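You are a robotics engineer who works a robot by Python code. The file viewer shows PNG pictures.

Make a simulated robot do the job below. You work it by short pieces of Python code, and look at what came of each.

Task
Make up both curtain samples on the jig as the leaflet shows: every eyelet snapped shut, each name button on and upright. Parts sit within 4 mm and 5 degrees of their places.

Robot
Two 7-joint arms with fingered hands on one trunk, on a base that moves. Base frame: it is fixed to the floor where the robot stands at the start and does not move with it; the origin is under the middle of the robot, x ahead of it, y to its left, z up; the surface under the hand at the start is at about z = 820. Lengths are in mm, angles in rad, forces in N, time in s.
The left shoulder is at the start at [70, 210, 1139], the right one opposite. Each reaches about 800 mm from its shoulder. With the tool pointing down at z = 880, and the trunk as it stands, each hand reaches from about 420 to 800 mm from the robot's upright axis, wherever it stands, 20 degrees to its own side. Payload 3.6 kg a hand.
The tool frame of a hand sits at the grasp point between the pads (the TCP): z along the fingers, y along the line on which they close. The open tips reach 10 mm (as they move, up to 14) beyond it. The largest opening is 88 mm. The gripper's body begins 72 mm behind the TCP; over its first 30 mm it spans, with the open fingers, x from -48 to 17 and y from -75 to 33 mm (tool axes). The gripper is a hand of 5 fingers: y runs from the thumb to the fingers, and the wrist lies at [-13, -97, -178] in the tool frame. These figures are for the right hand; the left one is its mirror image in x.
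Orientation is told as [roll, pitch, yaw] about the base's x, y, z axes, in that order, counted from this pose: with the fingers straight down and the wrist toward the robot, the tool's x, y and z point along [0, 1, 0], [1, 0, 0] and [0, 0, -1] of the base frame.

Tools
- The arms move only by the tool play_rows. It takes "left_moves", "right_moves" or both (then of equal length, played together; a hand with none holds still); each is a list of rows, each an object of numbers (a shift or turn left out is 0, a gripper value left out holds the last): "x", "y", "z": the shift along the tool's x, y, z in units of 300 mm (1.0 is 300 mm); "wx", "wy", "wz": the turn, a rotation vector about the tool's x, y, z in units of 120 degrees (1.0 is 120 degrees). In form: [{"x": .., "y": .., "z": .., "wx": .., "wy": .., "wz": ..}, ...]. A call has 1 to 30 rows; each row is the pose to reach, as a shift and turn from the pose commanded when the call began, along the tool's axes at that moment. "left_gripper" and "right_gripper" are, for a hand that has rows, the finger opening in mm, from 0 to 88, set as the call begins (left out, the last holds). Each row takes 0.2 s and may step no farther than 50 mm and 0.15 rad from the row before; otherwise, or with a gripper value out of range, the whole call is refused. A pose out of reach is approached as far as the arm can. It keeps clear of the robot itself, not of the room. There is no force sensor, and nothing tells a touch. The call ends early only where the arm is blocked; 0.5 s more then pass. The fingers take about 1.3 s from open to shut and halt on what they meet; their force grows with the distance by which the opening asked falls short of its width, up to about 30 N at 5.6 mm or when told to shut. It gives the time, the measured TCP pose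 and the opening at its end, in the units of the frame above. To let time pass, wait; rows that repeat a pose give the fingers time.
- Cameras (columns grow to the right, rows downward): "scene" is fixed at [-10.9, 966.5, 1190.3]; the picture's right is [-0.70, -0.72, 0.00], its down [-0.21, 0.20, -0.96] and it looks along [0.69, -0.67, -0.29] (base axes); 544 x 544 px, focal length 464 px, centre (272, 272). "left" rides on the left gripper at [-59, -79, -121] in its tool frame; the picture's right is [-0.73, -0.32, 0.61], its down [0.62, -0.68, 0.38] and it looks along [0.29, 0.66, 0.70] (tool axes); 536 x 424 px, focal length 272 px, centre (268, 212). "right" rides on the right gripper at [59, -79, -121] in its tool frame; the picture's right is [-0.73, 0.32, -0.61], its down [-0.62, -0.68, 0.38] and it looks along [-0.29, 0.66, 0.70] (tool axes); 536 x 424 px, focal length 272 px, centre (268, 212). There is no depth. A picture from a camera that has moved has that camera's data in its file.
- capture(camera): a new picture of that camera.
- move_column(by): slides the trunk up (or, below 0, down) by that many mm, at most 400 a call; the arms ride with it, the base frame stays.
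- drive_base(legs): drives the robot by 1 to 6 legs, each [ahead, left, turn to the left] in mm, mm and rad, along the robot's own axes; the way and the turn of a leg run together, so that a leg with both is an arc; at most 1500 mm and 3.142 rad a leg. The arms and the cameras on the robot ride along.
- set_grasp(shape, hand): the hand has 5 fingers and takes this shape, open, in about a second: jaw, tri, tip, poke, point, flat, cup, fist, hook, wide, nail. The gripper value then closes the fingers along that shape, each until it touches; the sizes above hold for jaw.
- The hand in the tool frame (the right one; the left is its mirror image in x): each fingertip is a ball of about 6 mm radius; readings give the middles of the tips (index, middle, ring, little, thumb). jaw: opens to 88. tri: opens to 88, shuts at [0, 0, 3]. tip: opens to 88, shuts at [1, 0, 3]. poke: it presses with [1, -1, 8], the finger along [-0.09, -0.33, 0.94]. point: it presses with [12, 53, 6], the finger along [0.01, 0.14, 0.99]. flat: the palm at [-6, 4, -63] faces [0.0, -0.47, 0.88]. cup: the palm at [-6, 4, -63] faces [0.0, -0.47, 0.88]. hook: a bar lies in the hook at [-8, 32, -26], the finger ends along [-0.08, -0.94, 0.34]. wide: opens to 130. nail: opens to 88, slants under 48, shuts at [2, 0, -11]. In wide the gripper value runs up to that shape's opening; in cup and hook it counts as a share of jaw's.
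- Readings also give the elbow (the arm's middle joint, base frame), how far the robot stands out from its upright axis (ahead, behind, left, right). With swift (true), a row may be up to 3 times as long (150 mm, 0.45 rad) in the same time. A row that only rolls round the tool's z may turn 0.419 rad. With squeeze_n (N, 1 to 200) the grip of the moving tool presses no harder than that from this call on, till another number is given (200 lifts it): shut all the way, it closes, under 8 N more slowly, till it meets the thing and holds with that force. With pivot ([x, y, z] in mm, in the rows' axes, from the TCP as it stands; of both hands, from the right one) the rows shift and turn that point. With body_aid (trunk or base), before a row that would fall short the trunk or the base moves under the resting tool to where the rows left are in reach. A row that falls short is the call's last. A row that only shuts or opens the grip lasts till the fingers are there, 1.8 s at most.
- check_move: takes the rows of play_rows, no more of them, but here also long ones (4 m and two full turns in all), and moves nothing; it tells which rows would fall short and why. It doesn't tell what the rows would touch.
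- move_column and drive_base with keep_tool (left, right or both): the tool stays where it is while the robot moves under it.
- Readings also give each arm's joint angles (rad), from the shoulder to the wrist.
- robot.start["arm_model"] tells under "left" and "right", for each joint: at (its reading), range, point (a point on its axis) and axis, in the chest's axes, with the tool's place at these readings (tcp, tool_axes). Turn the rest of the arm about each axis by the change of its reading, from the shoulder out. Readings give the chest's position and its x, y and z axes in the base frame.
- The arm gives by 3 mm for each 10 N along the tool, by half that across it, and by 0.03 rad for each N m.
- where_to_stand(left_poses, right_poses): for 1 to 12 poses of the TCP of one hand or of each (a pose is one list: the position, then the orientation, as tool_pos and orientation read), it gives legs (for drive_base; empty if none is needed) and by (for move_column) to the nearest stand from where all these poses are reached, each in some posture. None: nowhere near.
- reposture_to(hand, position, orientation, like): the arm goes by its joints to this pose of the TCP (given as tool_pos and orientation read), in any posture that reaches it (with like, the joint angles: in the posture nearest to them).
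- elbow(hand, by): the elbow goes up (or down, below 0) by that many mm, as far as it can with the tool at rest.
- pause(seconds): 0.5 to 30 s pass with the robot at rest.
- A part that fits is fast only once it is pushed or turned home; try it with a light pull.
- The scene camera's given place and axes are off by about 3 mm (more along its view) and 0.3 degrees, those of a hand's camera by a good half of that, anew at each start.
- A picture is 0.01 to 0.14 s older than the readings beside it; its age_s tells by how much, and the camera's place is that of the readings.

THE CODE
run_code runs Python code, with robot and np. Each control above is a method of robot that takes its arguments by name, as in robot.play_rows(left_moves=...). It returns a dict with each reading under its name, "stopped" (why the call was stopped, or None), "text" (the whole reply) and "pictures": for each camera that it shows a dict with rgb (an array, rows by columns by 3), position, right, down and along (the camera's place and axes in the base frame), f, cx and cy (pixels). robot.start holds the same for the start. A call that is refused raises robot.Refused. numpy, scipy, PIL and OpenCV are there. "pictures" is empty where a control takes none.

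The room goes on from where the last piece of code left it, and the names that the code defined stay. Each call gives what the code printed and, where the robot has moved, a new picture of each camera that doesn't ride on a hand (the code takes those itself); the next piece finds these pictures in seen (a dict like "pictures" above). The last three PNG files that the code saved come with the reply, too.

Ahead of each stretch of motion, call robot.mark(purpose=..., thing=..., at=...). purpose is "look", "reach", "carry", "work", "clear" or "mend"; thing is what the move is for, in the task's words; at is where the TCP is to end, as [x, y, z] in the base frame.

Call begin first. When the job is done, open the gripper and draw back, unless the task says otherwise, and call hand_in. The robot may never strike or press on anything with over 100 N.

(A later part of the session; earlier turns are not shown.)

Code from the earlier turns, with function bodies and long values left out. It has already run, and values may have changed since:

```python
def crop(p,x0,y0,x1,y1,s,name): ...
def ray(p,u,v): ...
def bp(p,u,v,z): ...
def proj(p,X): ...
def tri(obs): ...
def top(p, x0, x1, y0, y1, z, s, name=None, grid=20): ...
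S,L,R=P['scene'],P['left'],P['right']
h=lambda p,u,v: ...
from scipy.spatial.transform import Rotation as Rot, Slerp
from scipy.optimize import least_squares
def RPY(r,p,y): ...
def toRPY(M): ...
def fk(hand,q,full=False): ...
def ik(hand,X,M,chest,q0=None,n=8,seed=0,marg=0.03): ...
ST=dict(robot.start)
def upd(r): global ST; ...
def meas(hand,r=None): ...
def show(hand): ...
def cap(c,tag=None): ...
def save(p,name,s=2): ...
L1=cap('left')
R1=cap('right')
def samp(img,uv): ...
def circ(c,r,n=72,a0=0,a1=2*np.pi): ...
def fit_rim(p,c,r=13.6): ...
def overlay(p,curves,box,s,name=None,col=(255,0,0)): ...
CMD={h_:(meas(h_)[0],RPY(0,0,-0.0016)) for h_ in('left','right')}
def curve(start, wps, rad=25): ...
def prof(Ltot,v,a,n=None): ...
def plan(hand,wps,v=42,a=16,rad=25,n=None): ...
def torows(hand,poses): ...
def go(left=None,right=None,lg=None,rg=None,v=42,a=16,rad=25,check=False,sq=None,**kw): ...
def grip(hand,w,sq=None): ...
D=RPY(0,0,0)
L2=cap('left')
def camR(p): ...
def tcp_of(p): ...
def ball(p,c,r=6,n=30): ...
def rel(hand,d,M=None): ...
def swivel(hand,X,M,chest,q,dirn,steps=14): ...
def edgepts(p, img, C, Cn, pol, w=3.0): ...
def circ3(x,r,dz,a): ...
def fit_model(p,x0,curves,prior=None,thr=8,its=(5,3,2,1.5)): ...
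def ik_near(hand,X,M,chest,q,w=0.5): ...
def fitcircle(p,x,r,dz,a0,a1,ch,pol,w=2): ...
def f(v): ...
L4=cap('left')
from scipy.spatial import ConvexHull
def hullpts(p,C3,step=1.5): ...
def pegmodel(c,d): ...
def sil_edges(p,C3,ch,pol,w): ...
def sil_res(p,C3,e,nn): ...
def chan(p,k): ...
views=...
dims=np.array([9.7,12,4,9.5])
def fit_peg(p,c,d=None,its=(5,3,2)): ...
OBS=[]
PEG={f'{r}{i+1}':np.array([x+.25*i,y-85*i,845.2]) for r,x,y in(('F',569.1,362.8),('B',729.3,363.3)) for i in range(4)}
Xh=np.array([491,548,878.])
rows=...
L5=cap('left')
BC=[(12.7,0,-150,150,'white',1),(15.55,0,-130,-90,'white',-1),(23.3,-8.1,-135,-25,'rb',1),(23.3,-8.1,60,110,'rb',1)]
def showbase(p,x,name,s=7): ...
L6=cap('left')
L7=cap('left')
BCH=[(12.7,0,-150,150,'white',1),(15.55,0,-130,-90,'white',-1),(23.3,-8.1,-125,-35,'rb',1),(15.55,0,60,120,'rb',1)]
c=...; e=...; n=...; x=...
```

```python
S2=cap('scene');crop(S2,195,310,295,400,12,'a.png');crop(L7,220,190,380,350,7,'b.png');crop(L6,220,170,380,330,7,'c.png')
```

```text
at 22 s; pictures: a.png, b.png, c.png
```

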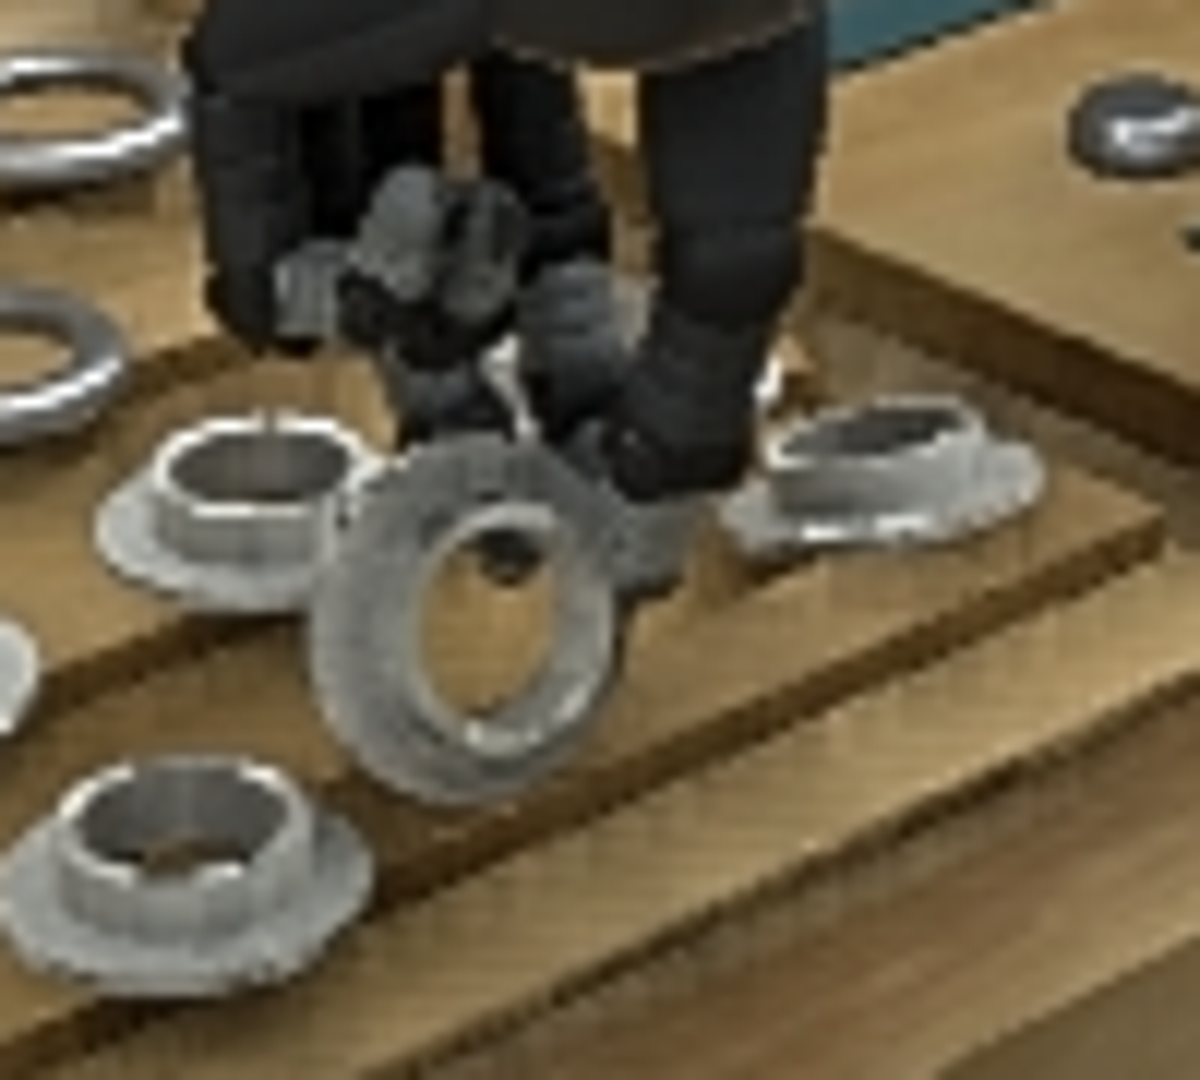

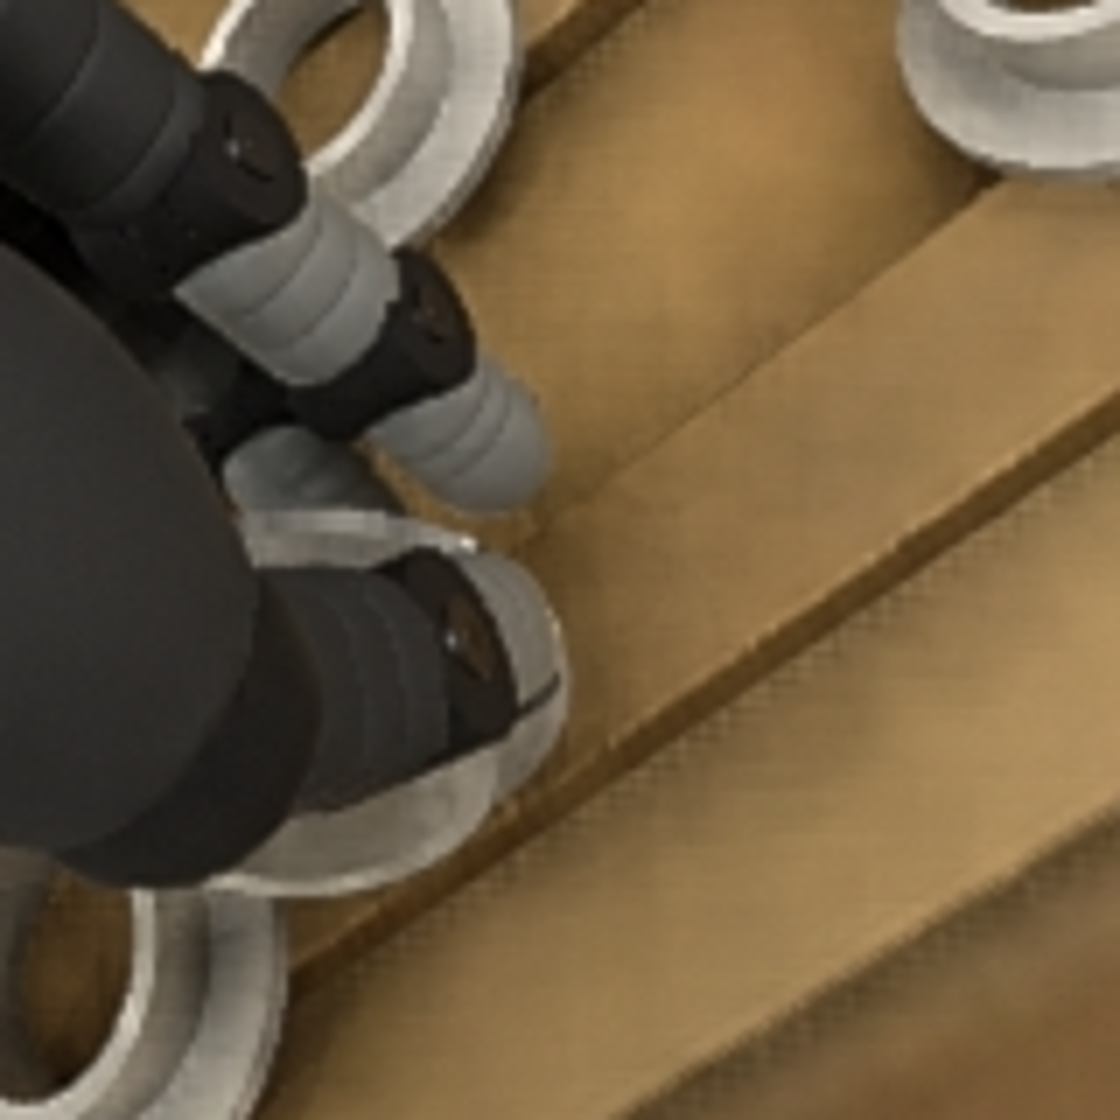

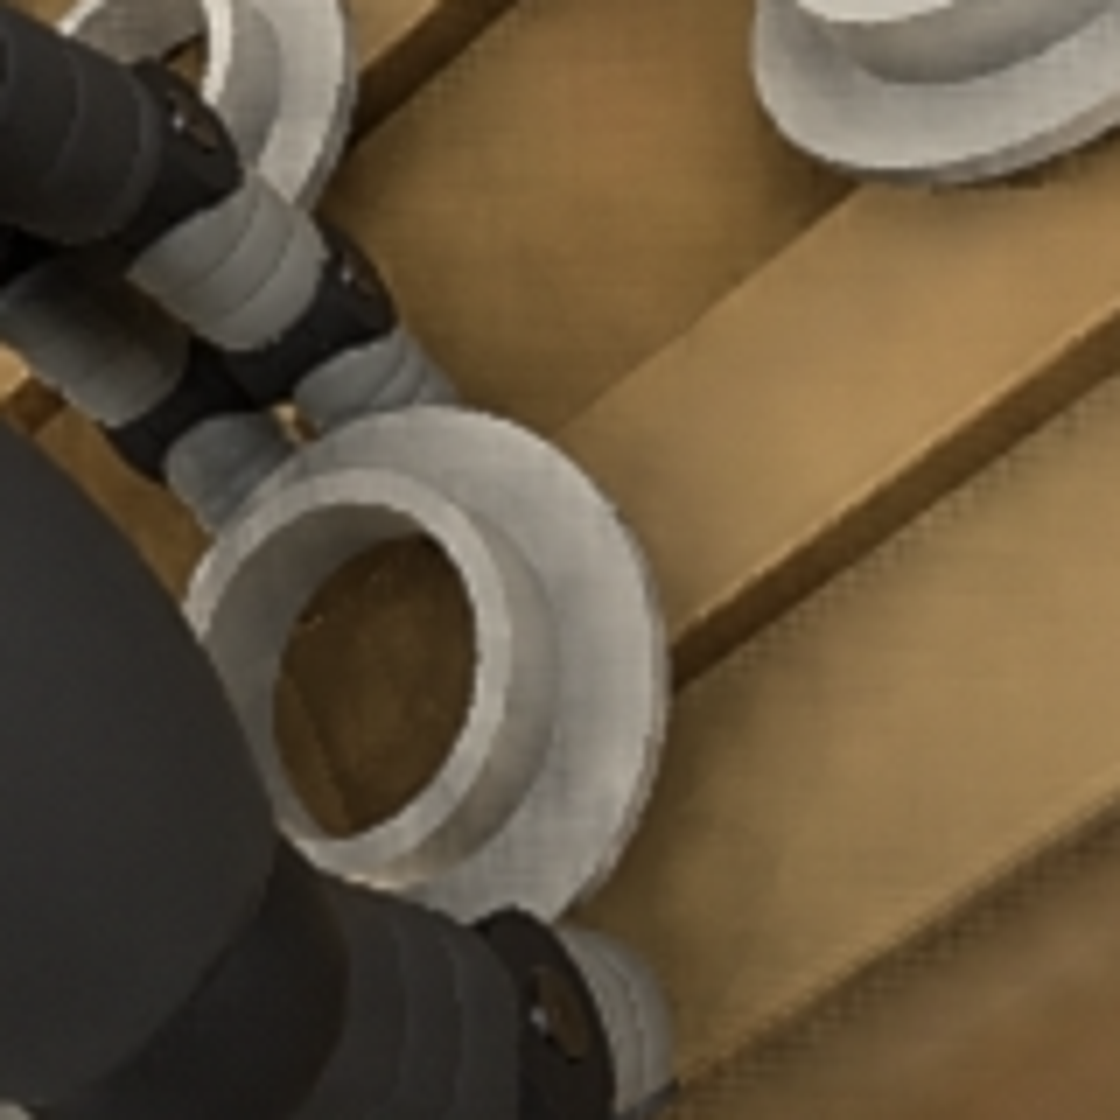

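```python
def dist_curve(p,C,pts):
    u=proj(p,C);a=u;b=np.roll(u,-1,0);out=[]
    for q in pts:
        t=np.clip(((q-a)*(b-a)).sum(1)/((b-a)**2).sum(1),0,1);d=np.linalg.norm(a+t[:,None]*(b-a)-q,axis=1);k=d.argmin()
        cr=(b-a)[k,0]*(q-a[k])[1]-(b-a)[k,1]*(q-a[k])[0];out.append(d[k]*np.sign(cr))
    return np.array(out)
AA=np.linspace(0,2*np.pi,120,endpoint=False)
cs_=lambda pts,o,s:np.array(pts,float)/s+o
# scene offset: bases seen by the scene camera against the left camera
sc_off=np.array([3.0,2.7,-1.0]);S2c=dict(S2);S2c['position']=S2['position']+np.array([1.8,2.0,-1.3])
fS=cs_([(312,640),(330,540),(400,452),(470,433),(540,450),(520,785),(455,803),(380,775),(330,715)],(195,310),12)
rS=cs_([(470,512),(520,503),(610,610),(585,700),(510,755),(450,730)],(195,310),12)
fL=cs_([(250,510),(330,510),(400,518),(470,542),(555,625),(568,680),(550,745),(500,795)],(220,190),7)
rL=cs_([(470,835),(440,860),(360,890),(280,892),(210,880)],(220,190),7)
def f(x): return np.r_[dist_curve(S2c,circ3(x,23.3,-9.5,AA),fS),dist_curve(S2c,circ3(x,15.5,0,AA),rS)*.5,dist_curve(L7,circ3(x,23.3,-10.8,AA),fL),dist_curve(L7,circ3(x,15.5,0,AA),rL)]
s=least_squares(f,[478,565,855,0,-1.57],loss='soft_l1',f_scale=.5);xh=s.x;print(np.round(xh,2),np.round(s.fun,1))
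nrm=Rot.from_rotvec([xh[3],xh[4],0]).apply([0,0,1]);print('normal',nrm,'flange centre',xh[:3]-9.5*nrm,'tcp',tcp_of(L7)[0])
cs=[circ3(xh,23.3,-9.5,AA),circ3(xh,15.5,0,AA),circ3(xh,12.7,0,AA)]
overlay(S2c,cs,(195,310,295,400),10,'a.png');overlay(L7,cs,(220,190,380,350),6,'b.png')
# tilted base
xt,e,n=fit_model(L5,[520,482,841,0,.3],[(12.7,0,-180,176,'white',1),(23.3,-8.1,-170,120,'rb',1)],its=(8,6,4,3,2,1.5));print(np.round(xt,2),e,n);showbase(L5,xt,'c.png')
```

```text
[ 4.7935e+02  5.6920e+02  8.5843e+02 -2.3000e-01 -1.2300e+00] [-0.7 -0.6 -0.1 -0.3 -0.5 -0.3  0.1 -0.3 -0.5 -0.3 -0.2 -0.1 -0.   0.3
 -0.2 -0.2 -0.3  0.2  0.4 -0.6 -0.6  0.3  1.  -0.2 -0.3 -0.2 -0.3 -0. ]
normal [-0.93221974  0.17548719  0.31649741] flange centre [488.20440633 567.53342368 855.42175339] tcp [490.22052949 547.40809787 865.69944701]
code12:14: RuntimeWarning: invalid value encountered in divide
  t=np.roll(u,-1,0)-np.roll(u,1,0);nn=np.stack([t[:,1],-t[:,0]],1);nn/=np.linalg.norm(nn,axis=1)[:,None];nn*=np.sign((nn*n).sum(1))[:,None]
[4.7737e+02 4.8935e+02 9.0592e+02 4.0000e-02 4.5000e-01] 0.28869125001142043 52
at 22 s; pictures: a.png, b.png, c.png
```

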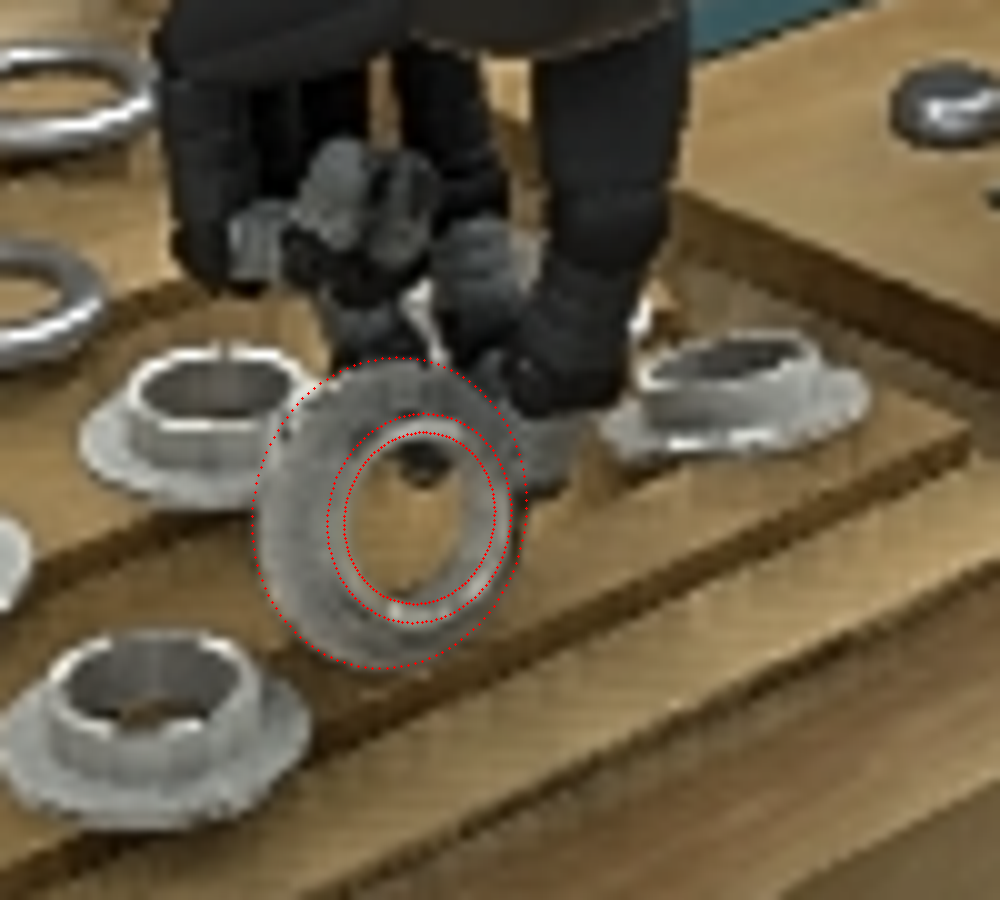

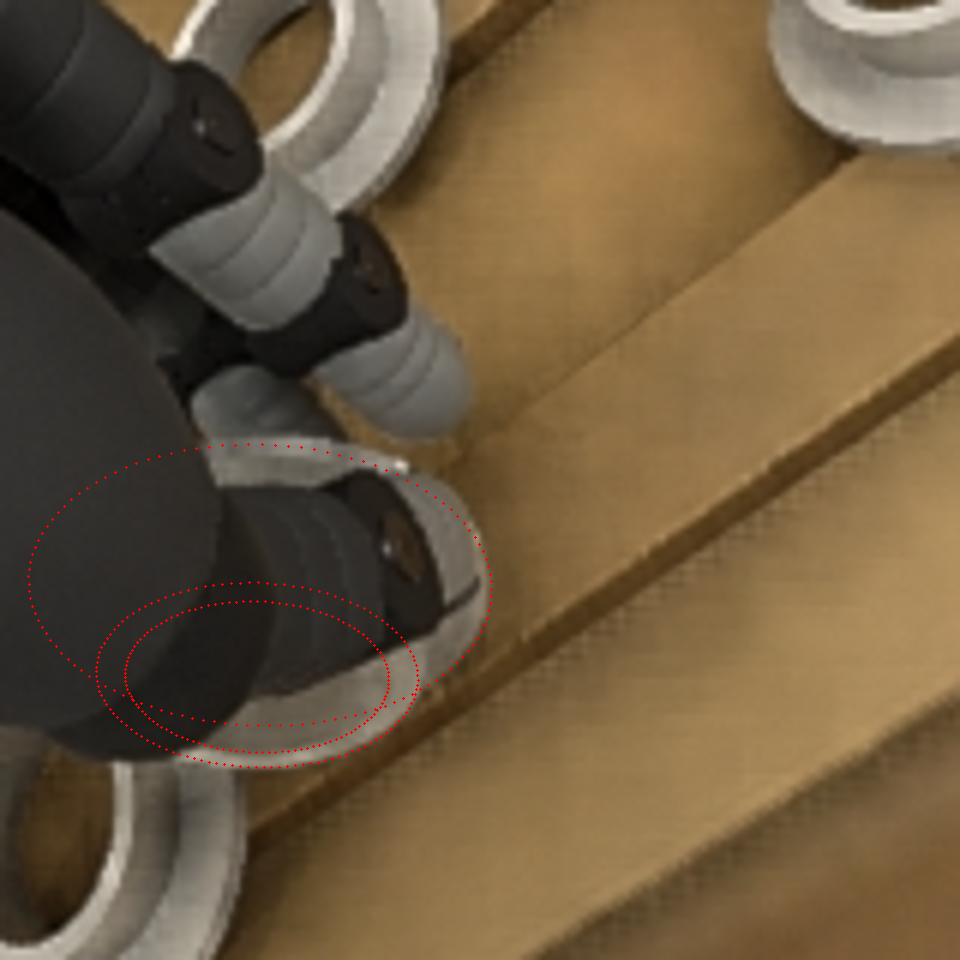

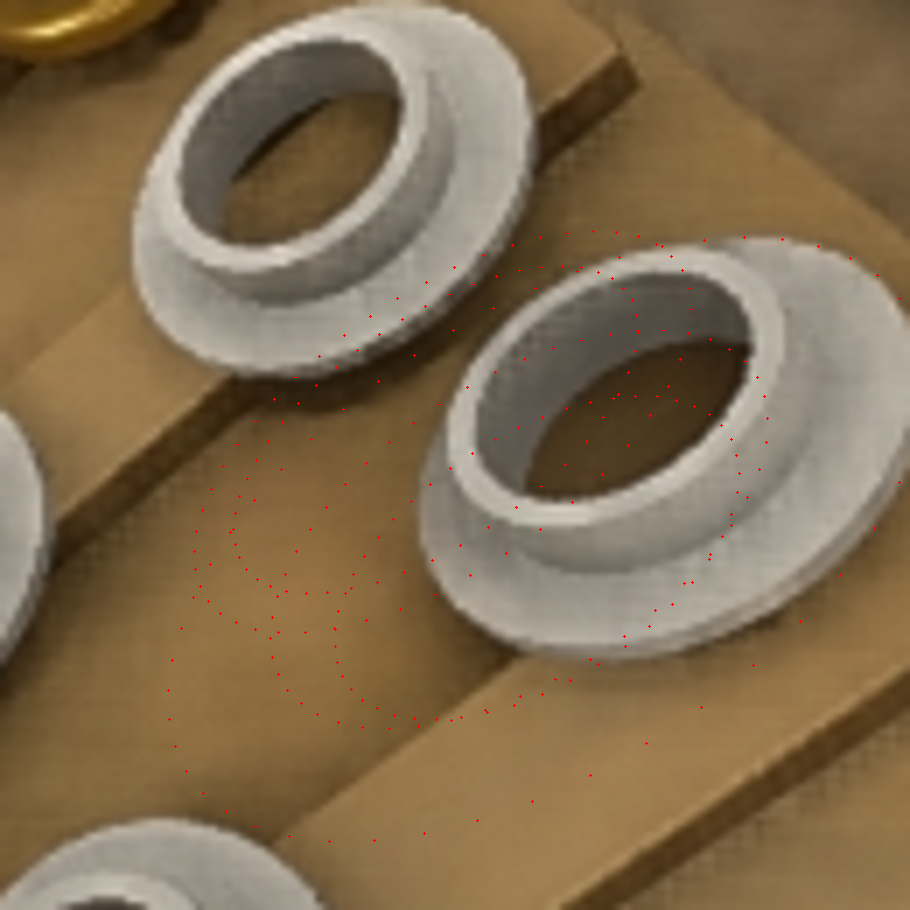

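```python
np.set_printoptions(suppress=True,precision=3,linewidth=160)
T7,M7=tcp_of(L7)
def inhand(x,T,M):
    n=Rot.from_rotvec([x[3],x[4],0]).apply([0,0,1]);return M.T@(x[:3]-T),M.T@n
def fromhand(c,n,T,M):
    nn=M@n;ax=np.cross([0,0,1.],nn);s_=np.linalg.norm(ax);rv=ax/max(s_,1e-9)*np.arctan2(s_,nn[2]);return np.r_[T+M@c,rv[:2]]
ch_,nh_=inhand(xh,T7,M7)
B=np.array([481,571,833.]);Q=Rot.from_rotvec([0,.42,0]).as_matrix()
tgt=(B+Q@(CMD['left'][0]-B)+[0,0,9],Q@CMD['left'][1])
r=go(left=[tgt],v=20,a=10,check=True)
if 'every row' in r['text']:
    robot.mark(purpose='mend',thing='white eyelet base that turned on edge',at=[505,330,860])
    go(left=[tgt],v=20,a=10);print(ST['left_fingertips']);show('left')
    L8=cap('left');S3=cap('scene');S3c=dict(S3);S3c['position']=S3['position']+np.array([1.8,2.0,-1.3])
    xp=fromhand(ch_,nh_,*tcp_of(L8));cs=[circ3(xp,23.3,-9.5,AA),circ3(xp,15.5,0,AA)]
    overlay(S3c,cs,(195,310,295,400),9,'a.png');overlay(L8,cs,(220,190,380,350),6,'b.png')
```

```text
every row is in reach
left fingertips at the last pose, as now bent (base frame): [[504.0, 540.0, 863.0], [505.0, 554.0, 862.0], [517.0, 568.0, 913.0], [518.0, 578.0, 918.0], [492.0, 547.0, 870.0]]
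left n 8 at [502.6 547.6 868. ] err [-0.3  0.2  0.5] [0.004 0.003 0.001] w 0.0 t 24.7
[[-6.7, -2.5, 1.4], [6.5, 1.9, 4.2], [21.4, -5.4, -51.0], [30.3, -6.1, -56.4], [-0.3, -8.3, 0.8]]
left [502.6, 547.6, 868.0] [0.004, 0.423, 0.003] w 0.0 q [1.796, 1.344, -2.047, 1.941, 1.382, -1.131, 0.642] elb [235.9, 691.9, 1144.6] chest [73.7, 188.4, 1138.2] t 24.7
at 25 s; pictures: scene, a.png, b.png
```

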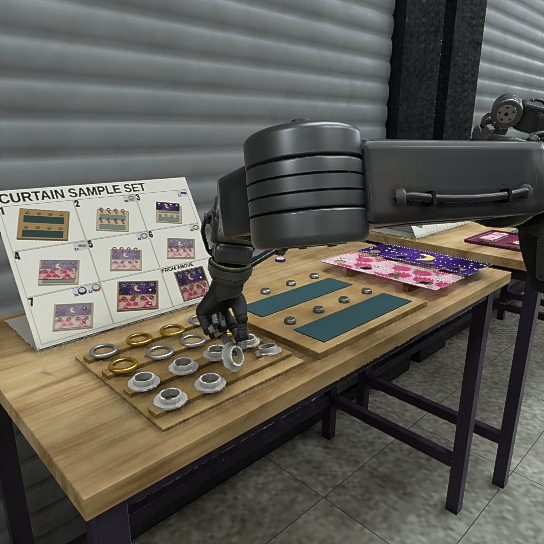

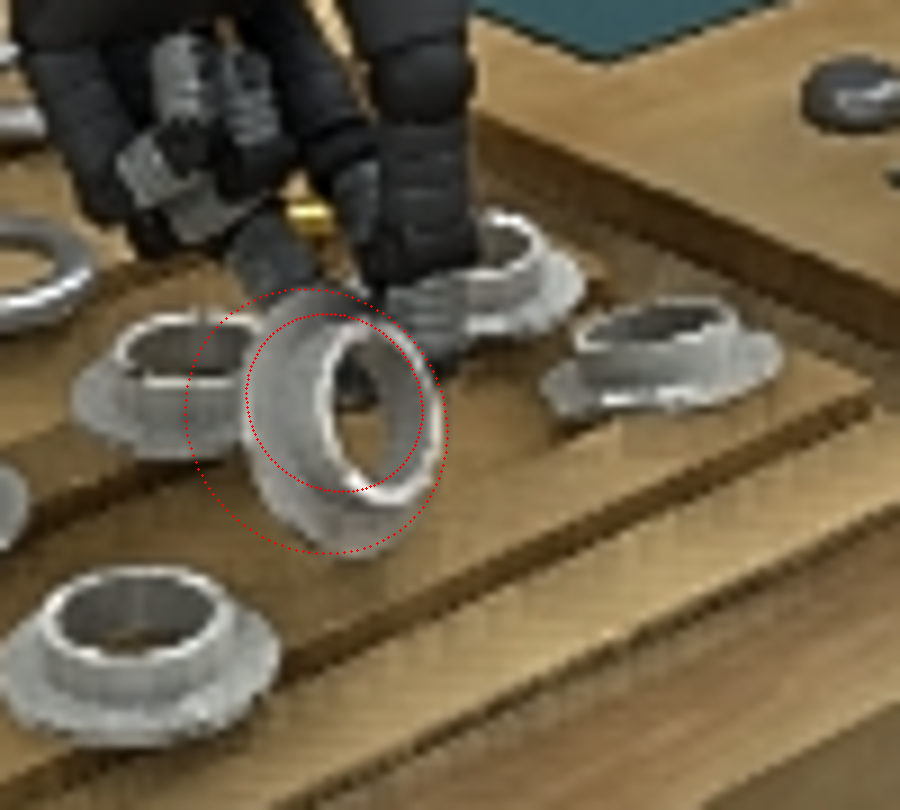

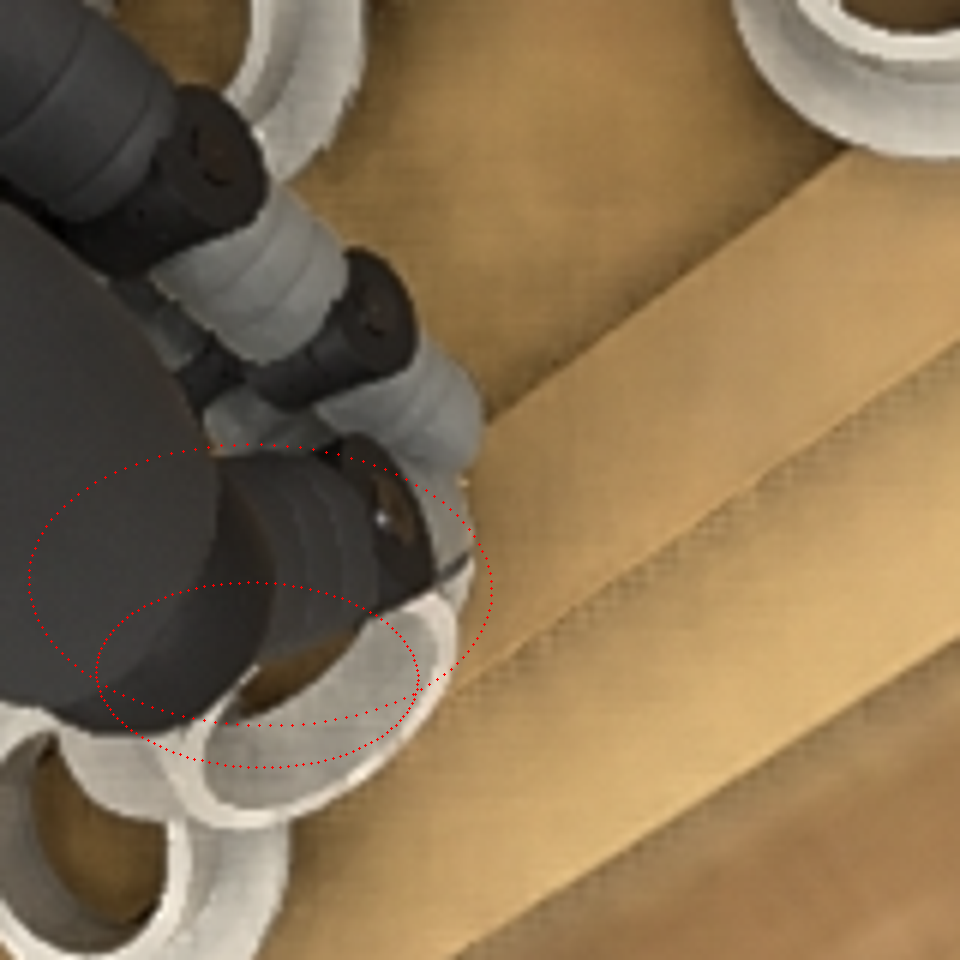

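```python
fS=cs_([(243,400),(250,345),(280,300),(262,490),(300,538),(350,558),(395,540)],(195,310),9)
rS=cs_([(360,322),(325,360),(318,410),(345,475),(390,506),(432,480),(443,430),(420,365)],(195,310),9)
fL=cs_([(474,545),(470,580),(455,612),(62,740),(90,790),(150,818)],(220,190),6)
rL=cs_([(456,625),(450,675),(400,755),(320,812),(250,828),(195,808),(172,760)],(220,190),6)
def f(x): return np.r_[dist_curve(S3c,circ3(x,23.3,-9.5,AA),fS),dist_curve(S3c,circ3(x,15.5,0,AA),rS)*.5,dist_curve(L8,circ3(x,23.3,-9,AA),fL),dist_curve(L8,circ3(x,15.5,0,AA),rL)]
s=least_squares(f,[487,560,862,0.3,-1.0],loss='soft_l1',f_scale=.5);xh=s.x;print(np.round(xh,2),np.round(s.fun,1))
nrm=Rot.from_rotvec([xh[3],xh[4],0]).apply([0,0,1]);T8,M8=tcp_of(L8);fc=xh[:3]-9.5*nrm;print('normal',nrm,'flange centre',fc,'tcp',T8)
C=circ3(xh,23.3,-10.8,AA);print('low',C[C[:,2].argmin()])
for t in ST['left_fingertips']:
    q=T8+M8@np.array(t);d=q-fc;print(q,'axial',round(d@nrm,1),'radial',round(np.linalg.norm(d-nrm*(d@nrm)),1))
cs=[circ3(xh,23.3,-9.5,AA),circ3(xh,15.5,0,AA),circ3(xh,12.7,0,AA)]
overlay(S3c,cs,(195,310,295,400),9,'a.png');overlay(L8,cs,(220,190,380,350),6,'b.png')
top(L5,430,740,430,730,833,3.5,'c.png',20);
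```

```text
[485.5  564.67 865.01   0.37  -1.04] [-0.4 -0.5 -0.4  0.1 -0.  -0.2  0.  -0.1 -0.4 -0.1 -0.1  0.2  0.4  0.5  0.2  0.1  0.1 -0.7 -0.1 -0.3 -0.1 -0.5 -0.3  0.2  0.3  0.1 -0.1  0.8]
normal [-0.839 -0.3    0.454] flange centre [493.471 567.518 860.7  ] tcp [503.493 547.229 868.233]
low [484.793 563.841 839.352]
[500.621 540.537 867.961] axial 5.4 radial 28.3
[503.517 553.744 863.646] axial -3.0 radial 17.0
[519.568 568.421 917.025] axial 3.4 radial 62.0
[521.17  577.299 922.266] axial 1.8 radial 68.2
[495.596 546.94  870.911] axial 9.0 radial 21.2
at 25 s; pictures: a.png, b.png, c.png
```

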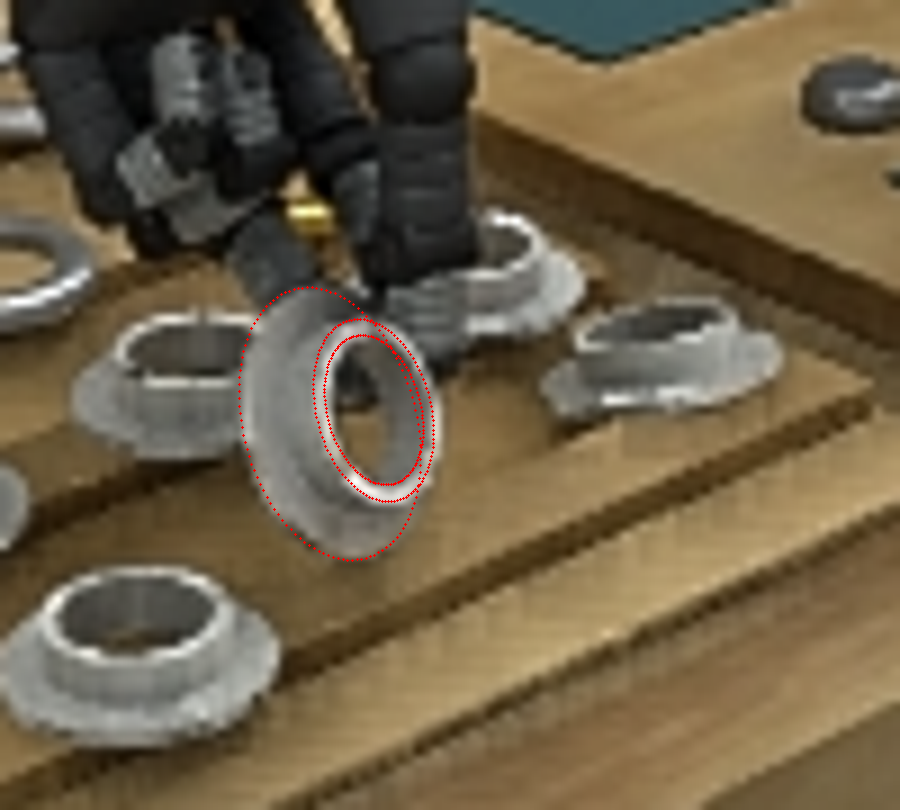

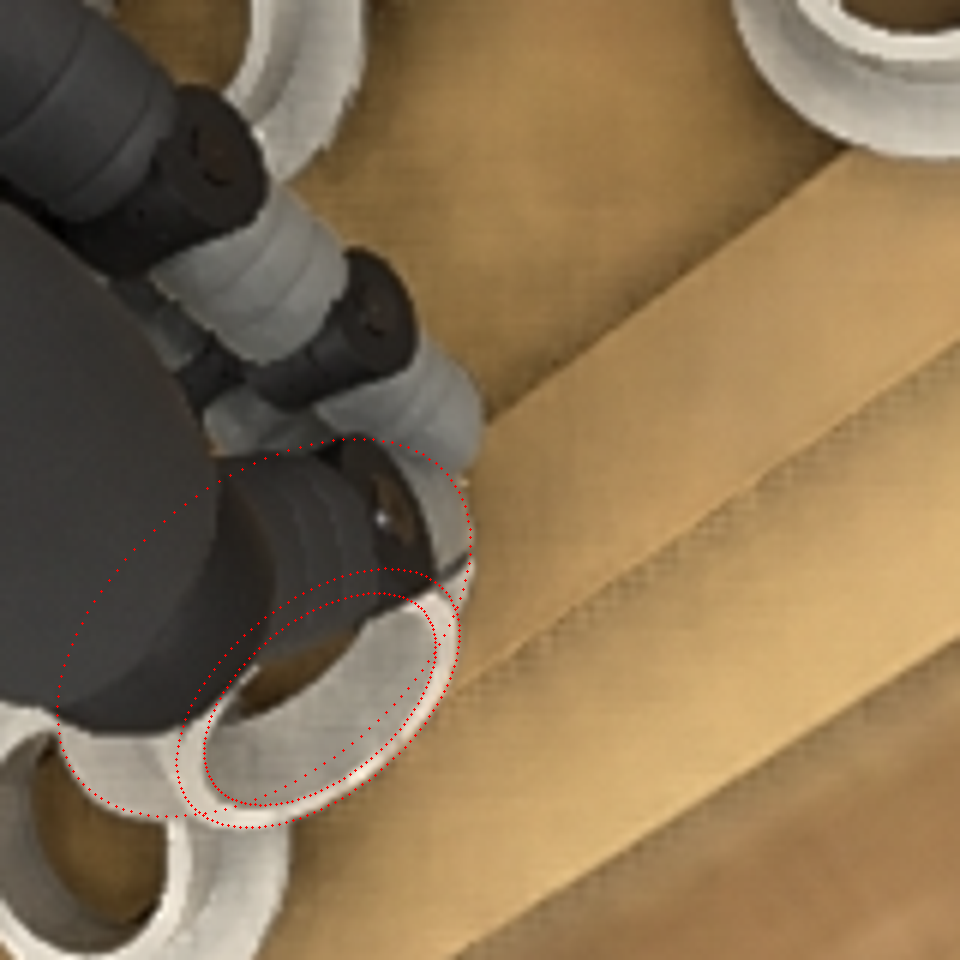

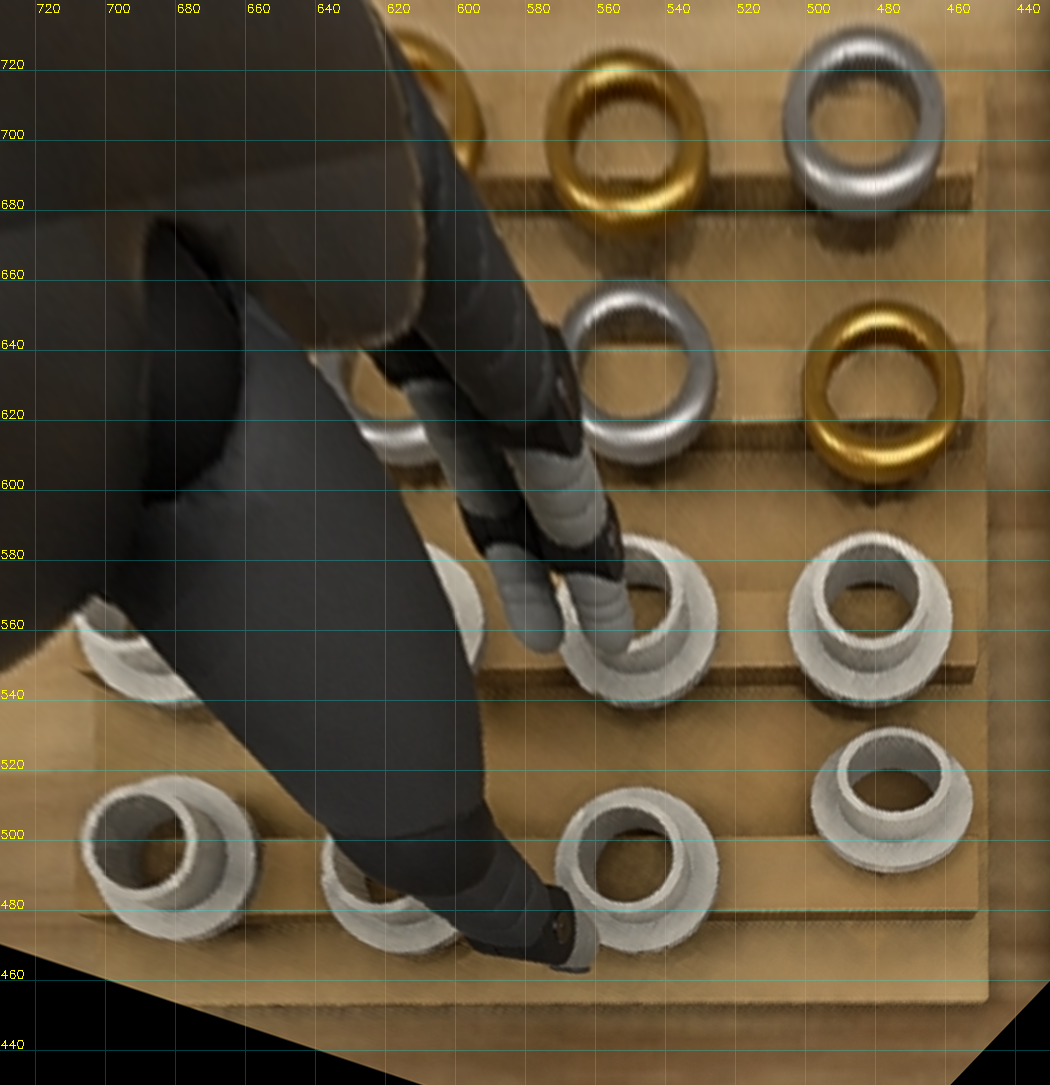

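```python
robot.mark(purpose='mend',thing='white eyelet base that turned on edge',at=[488,528,856])
go(left=[rel('left',(-14.5,-18,0)),rel('left',(-14.8,-19,-12))],v=12,a=8,rad=6);print(ST['left_fingertips'])
S4=cap('scene');crop(S4,195,310,295,400,9,'a.png');L9=cap('left');crop(L9,220,190,380,350,6,'b.png')
```

```text
left n 5 at [487.6 528.7 855.8] err [-0.5  0.3  0.3] [0.004 0.003 0.001] w 0.0 t 26.1
[[-6.7, -2.5, 1.4], [6.5, 1.9, 4.2], [21.4, -5.4, -51.0], [30.3, -6.1, -56.4], [-0.3, -8.3, 0.8]]
at 26 s; pictures: scene, a.png, b.png
```

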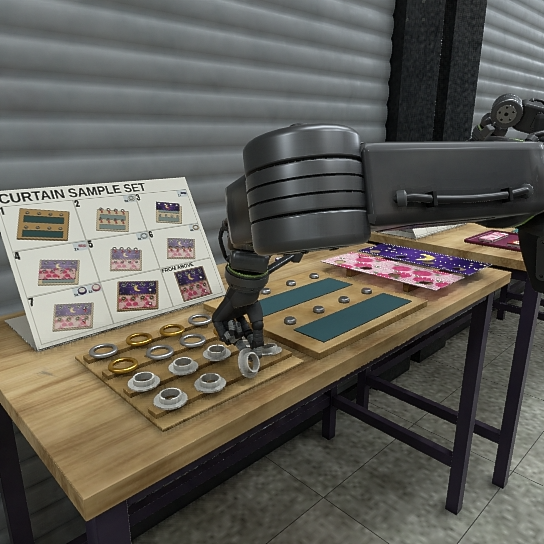

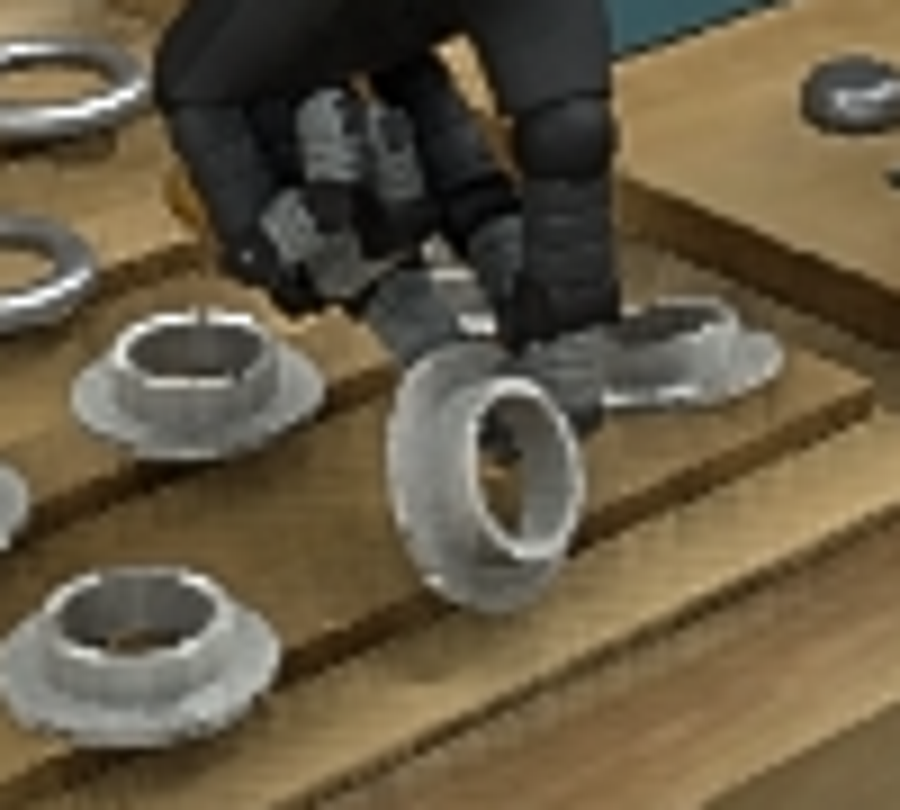

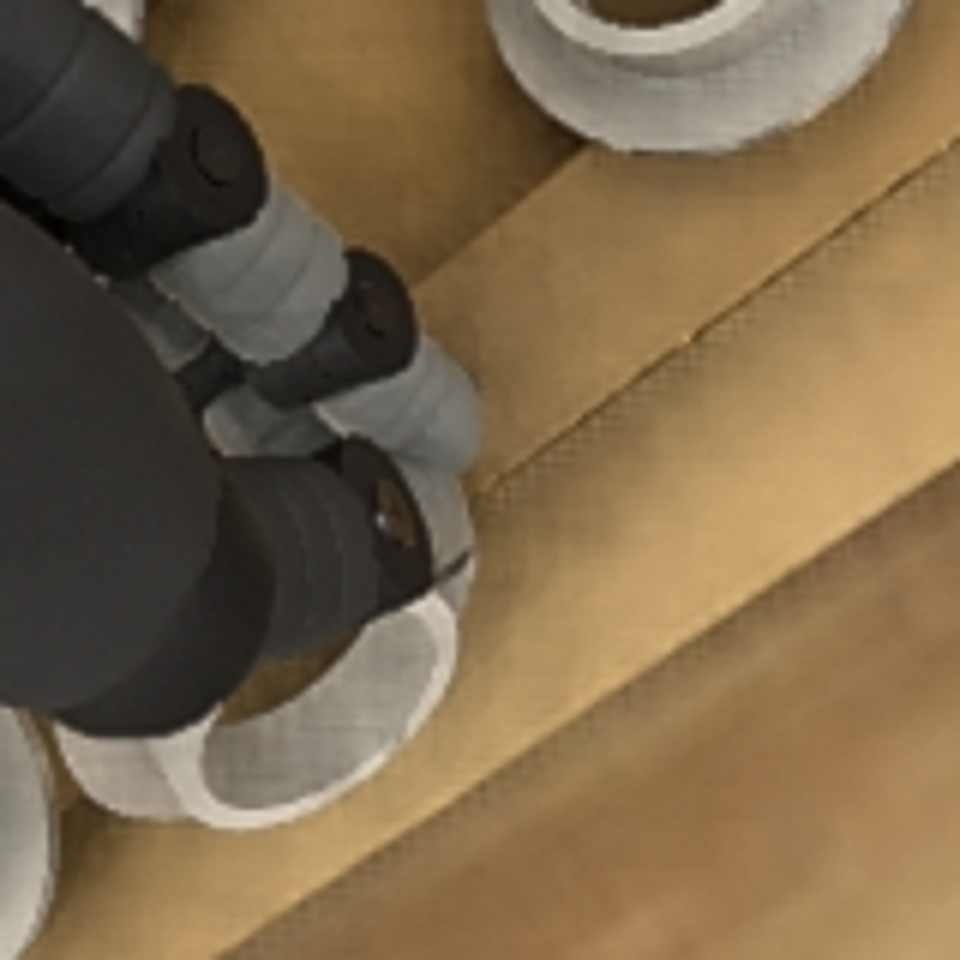

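```python
go(left=[rel('left',(0,0,-2))],v=8,a=8)
grip('left',46)
S4=cap('scene');crop(S4,195,310,295,400,9,'a.png');L9=cap('left');crop(L9,200,170,400,370,5,'b.png')
```

```text
left n 1 at [488.1 528.7 852.3] err [ 0.   0.3 -1.2] [0.004 0.003 0.001] w 0.0 t 27.0
left w 45.8 [[-7.3, 28.7, 3.5], [6.8, 28.5, 3.4], [21.5, -5.5, -46.5], [29.4, -5.8, -53.1], [0.2, -30.5, 2.2]] [488.1, 528.5, 852.6] t 28.5
at 29 s; pictures: scene, a.png, b.png
```

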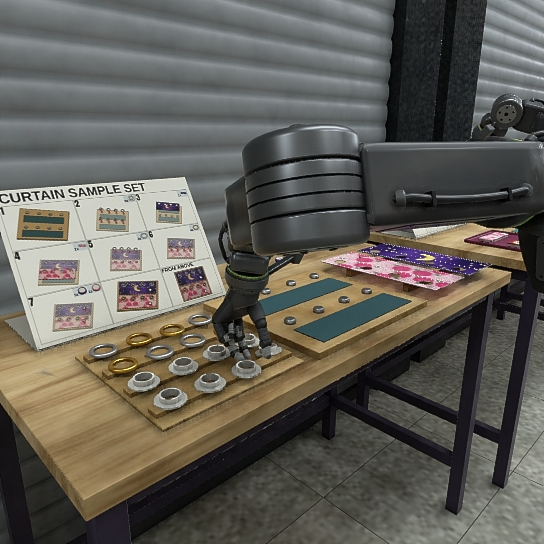

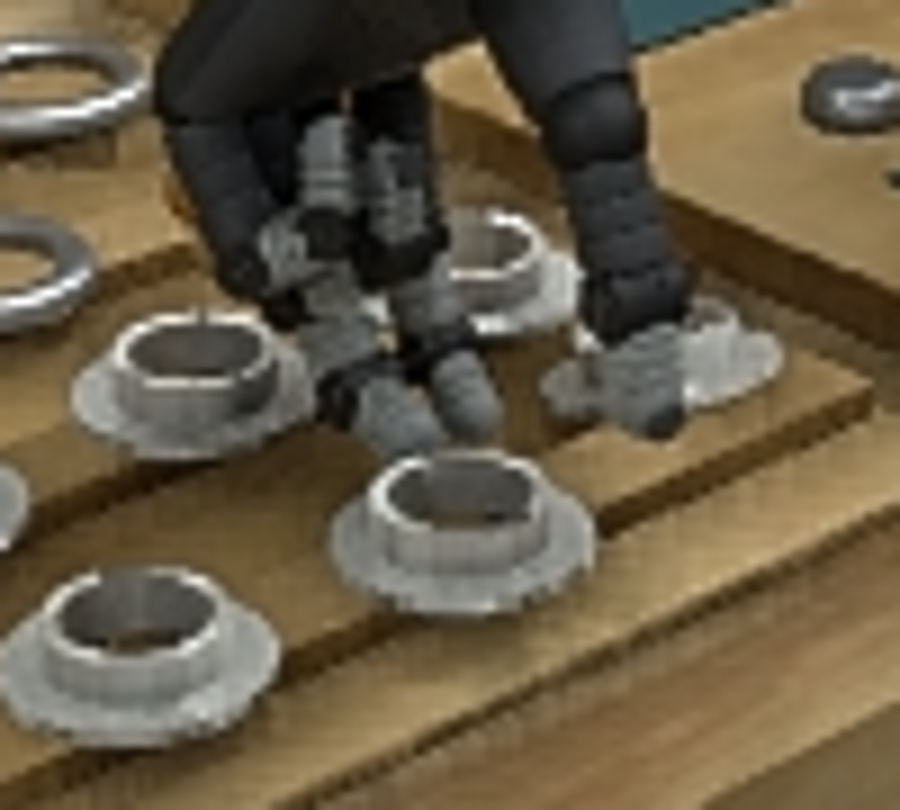

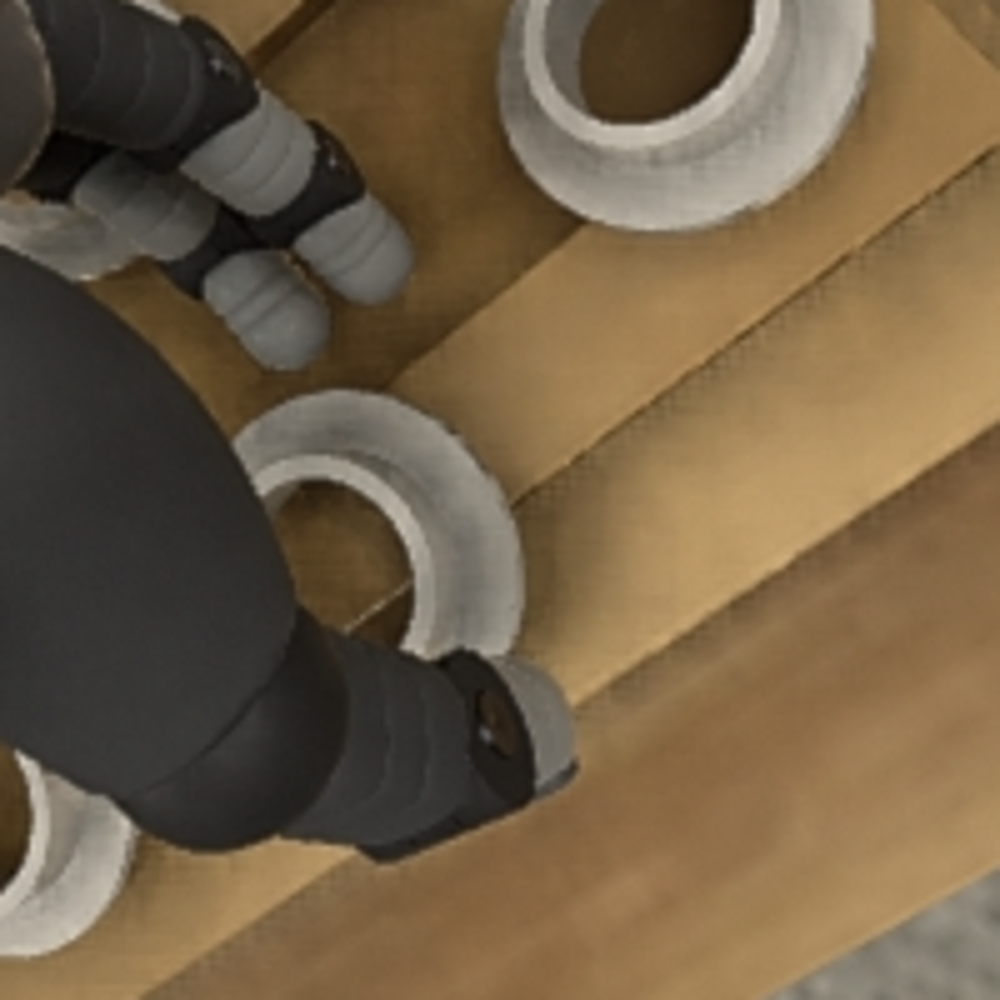

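```python
c,_=fit_rim(L9,[485,550,843.7],14.1);print(c)
robot.mark(purpose='reach',thing='white eyelet base',at=[485,551,845])
go(left=[rel('left',(0,0,14)),((485,551,885),D)],v=30,a=14,rad=10)
upd(robot.set_grasp(shape='nail',hand='left'));print(ST['left_fingertips'],ST['left_grip_width'])
go(left=[((485,551,868),D)],lg=41,v=10,a=8);print(ST['left_fingertips'],ST['left_grip_width'])
L10=cap('left');S5=cap('scene');crop(S5,195,290,295,390,10,'a.png')
T,M=tcp_of(L10);print(T)
overlay(L10,[ball(L10,T+M@np.array(f)) for f in ST['left_fingertips']],(200,170,380,350),6,'b.png');
```

```text
[484.396 547.56  843.7  ]
left n 7 at [484.6 551.3 884.8] err [-0.4  0.3 -0.2] [0.002 0.    0.001] w 46.1 t 30.4
[[0.0, 49.4, 2.9], [6.5, -3.2, -36.3], [21.5, -5.5, -46.5], [31.3, -7.2, -51.8], [-0.3, -50.2, 1.0]] 75.0
left n 3 at [484.3 550.1 869.1] err [-0.7 -0.9  1.1] [ 0.    -0.     0.001] w 41.1 t 32.6
[[-1.0, 25.2, -11.0], [7.0, -3.0, -39.3], [21.5, -5.5, -46.5], [31.3, -7.2, -51.8], [-0.2, -28.4, -11.0]] 41.1
[485.553 550.6   867.267]
at 33 s; pictures: scene, a.png, b.png
```

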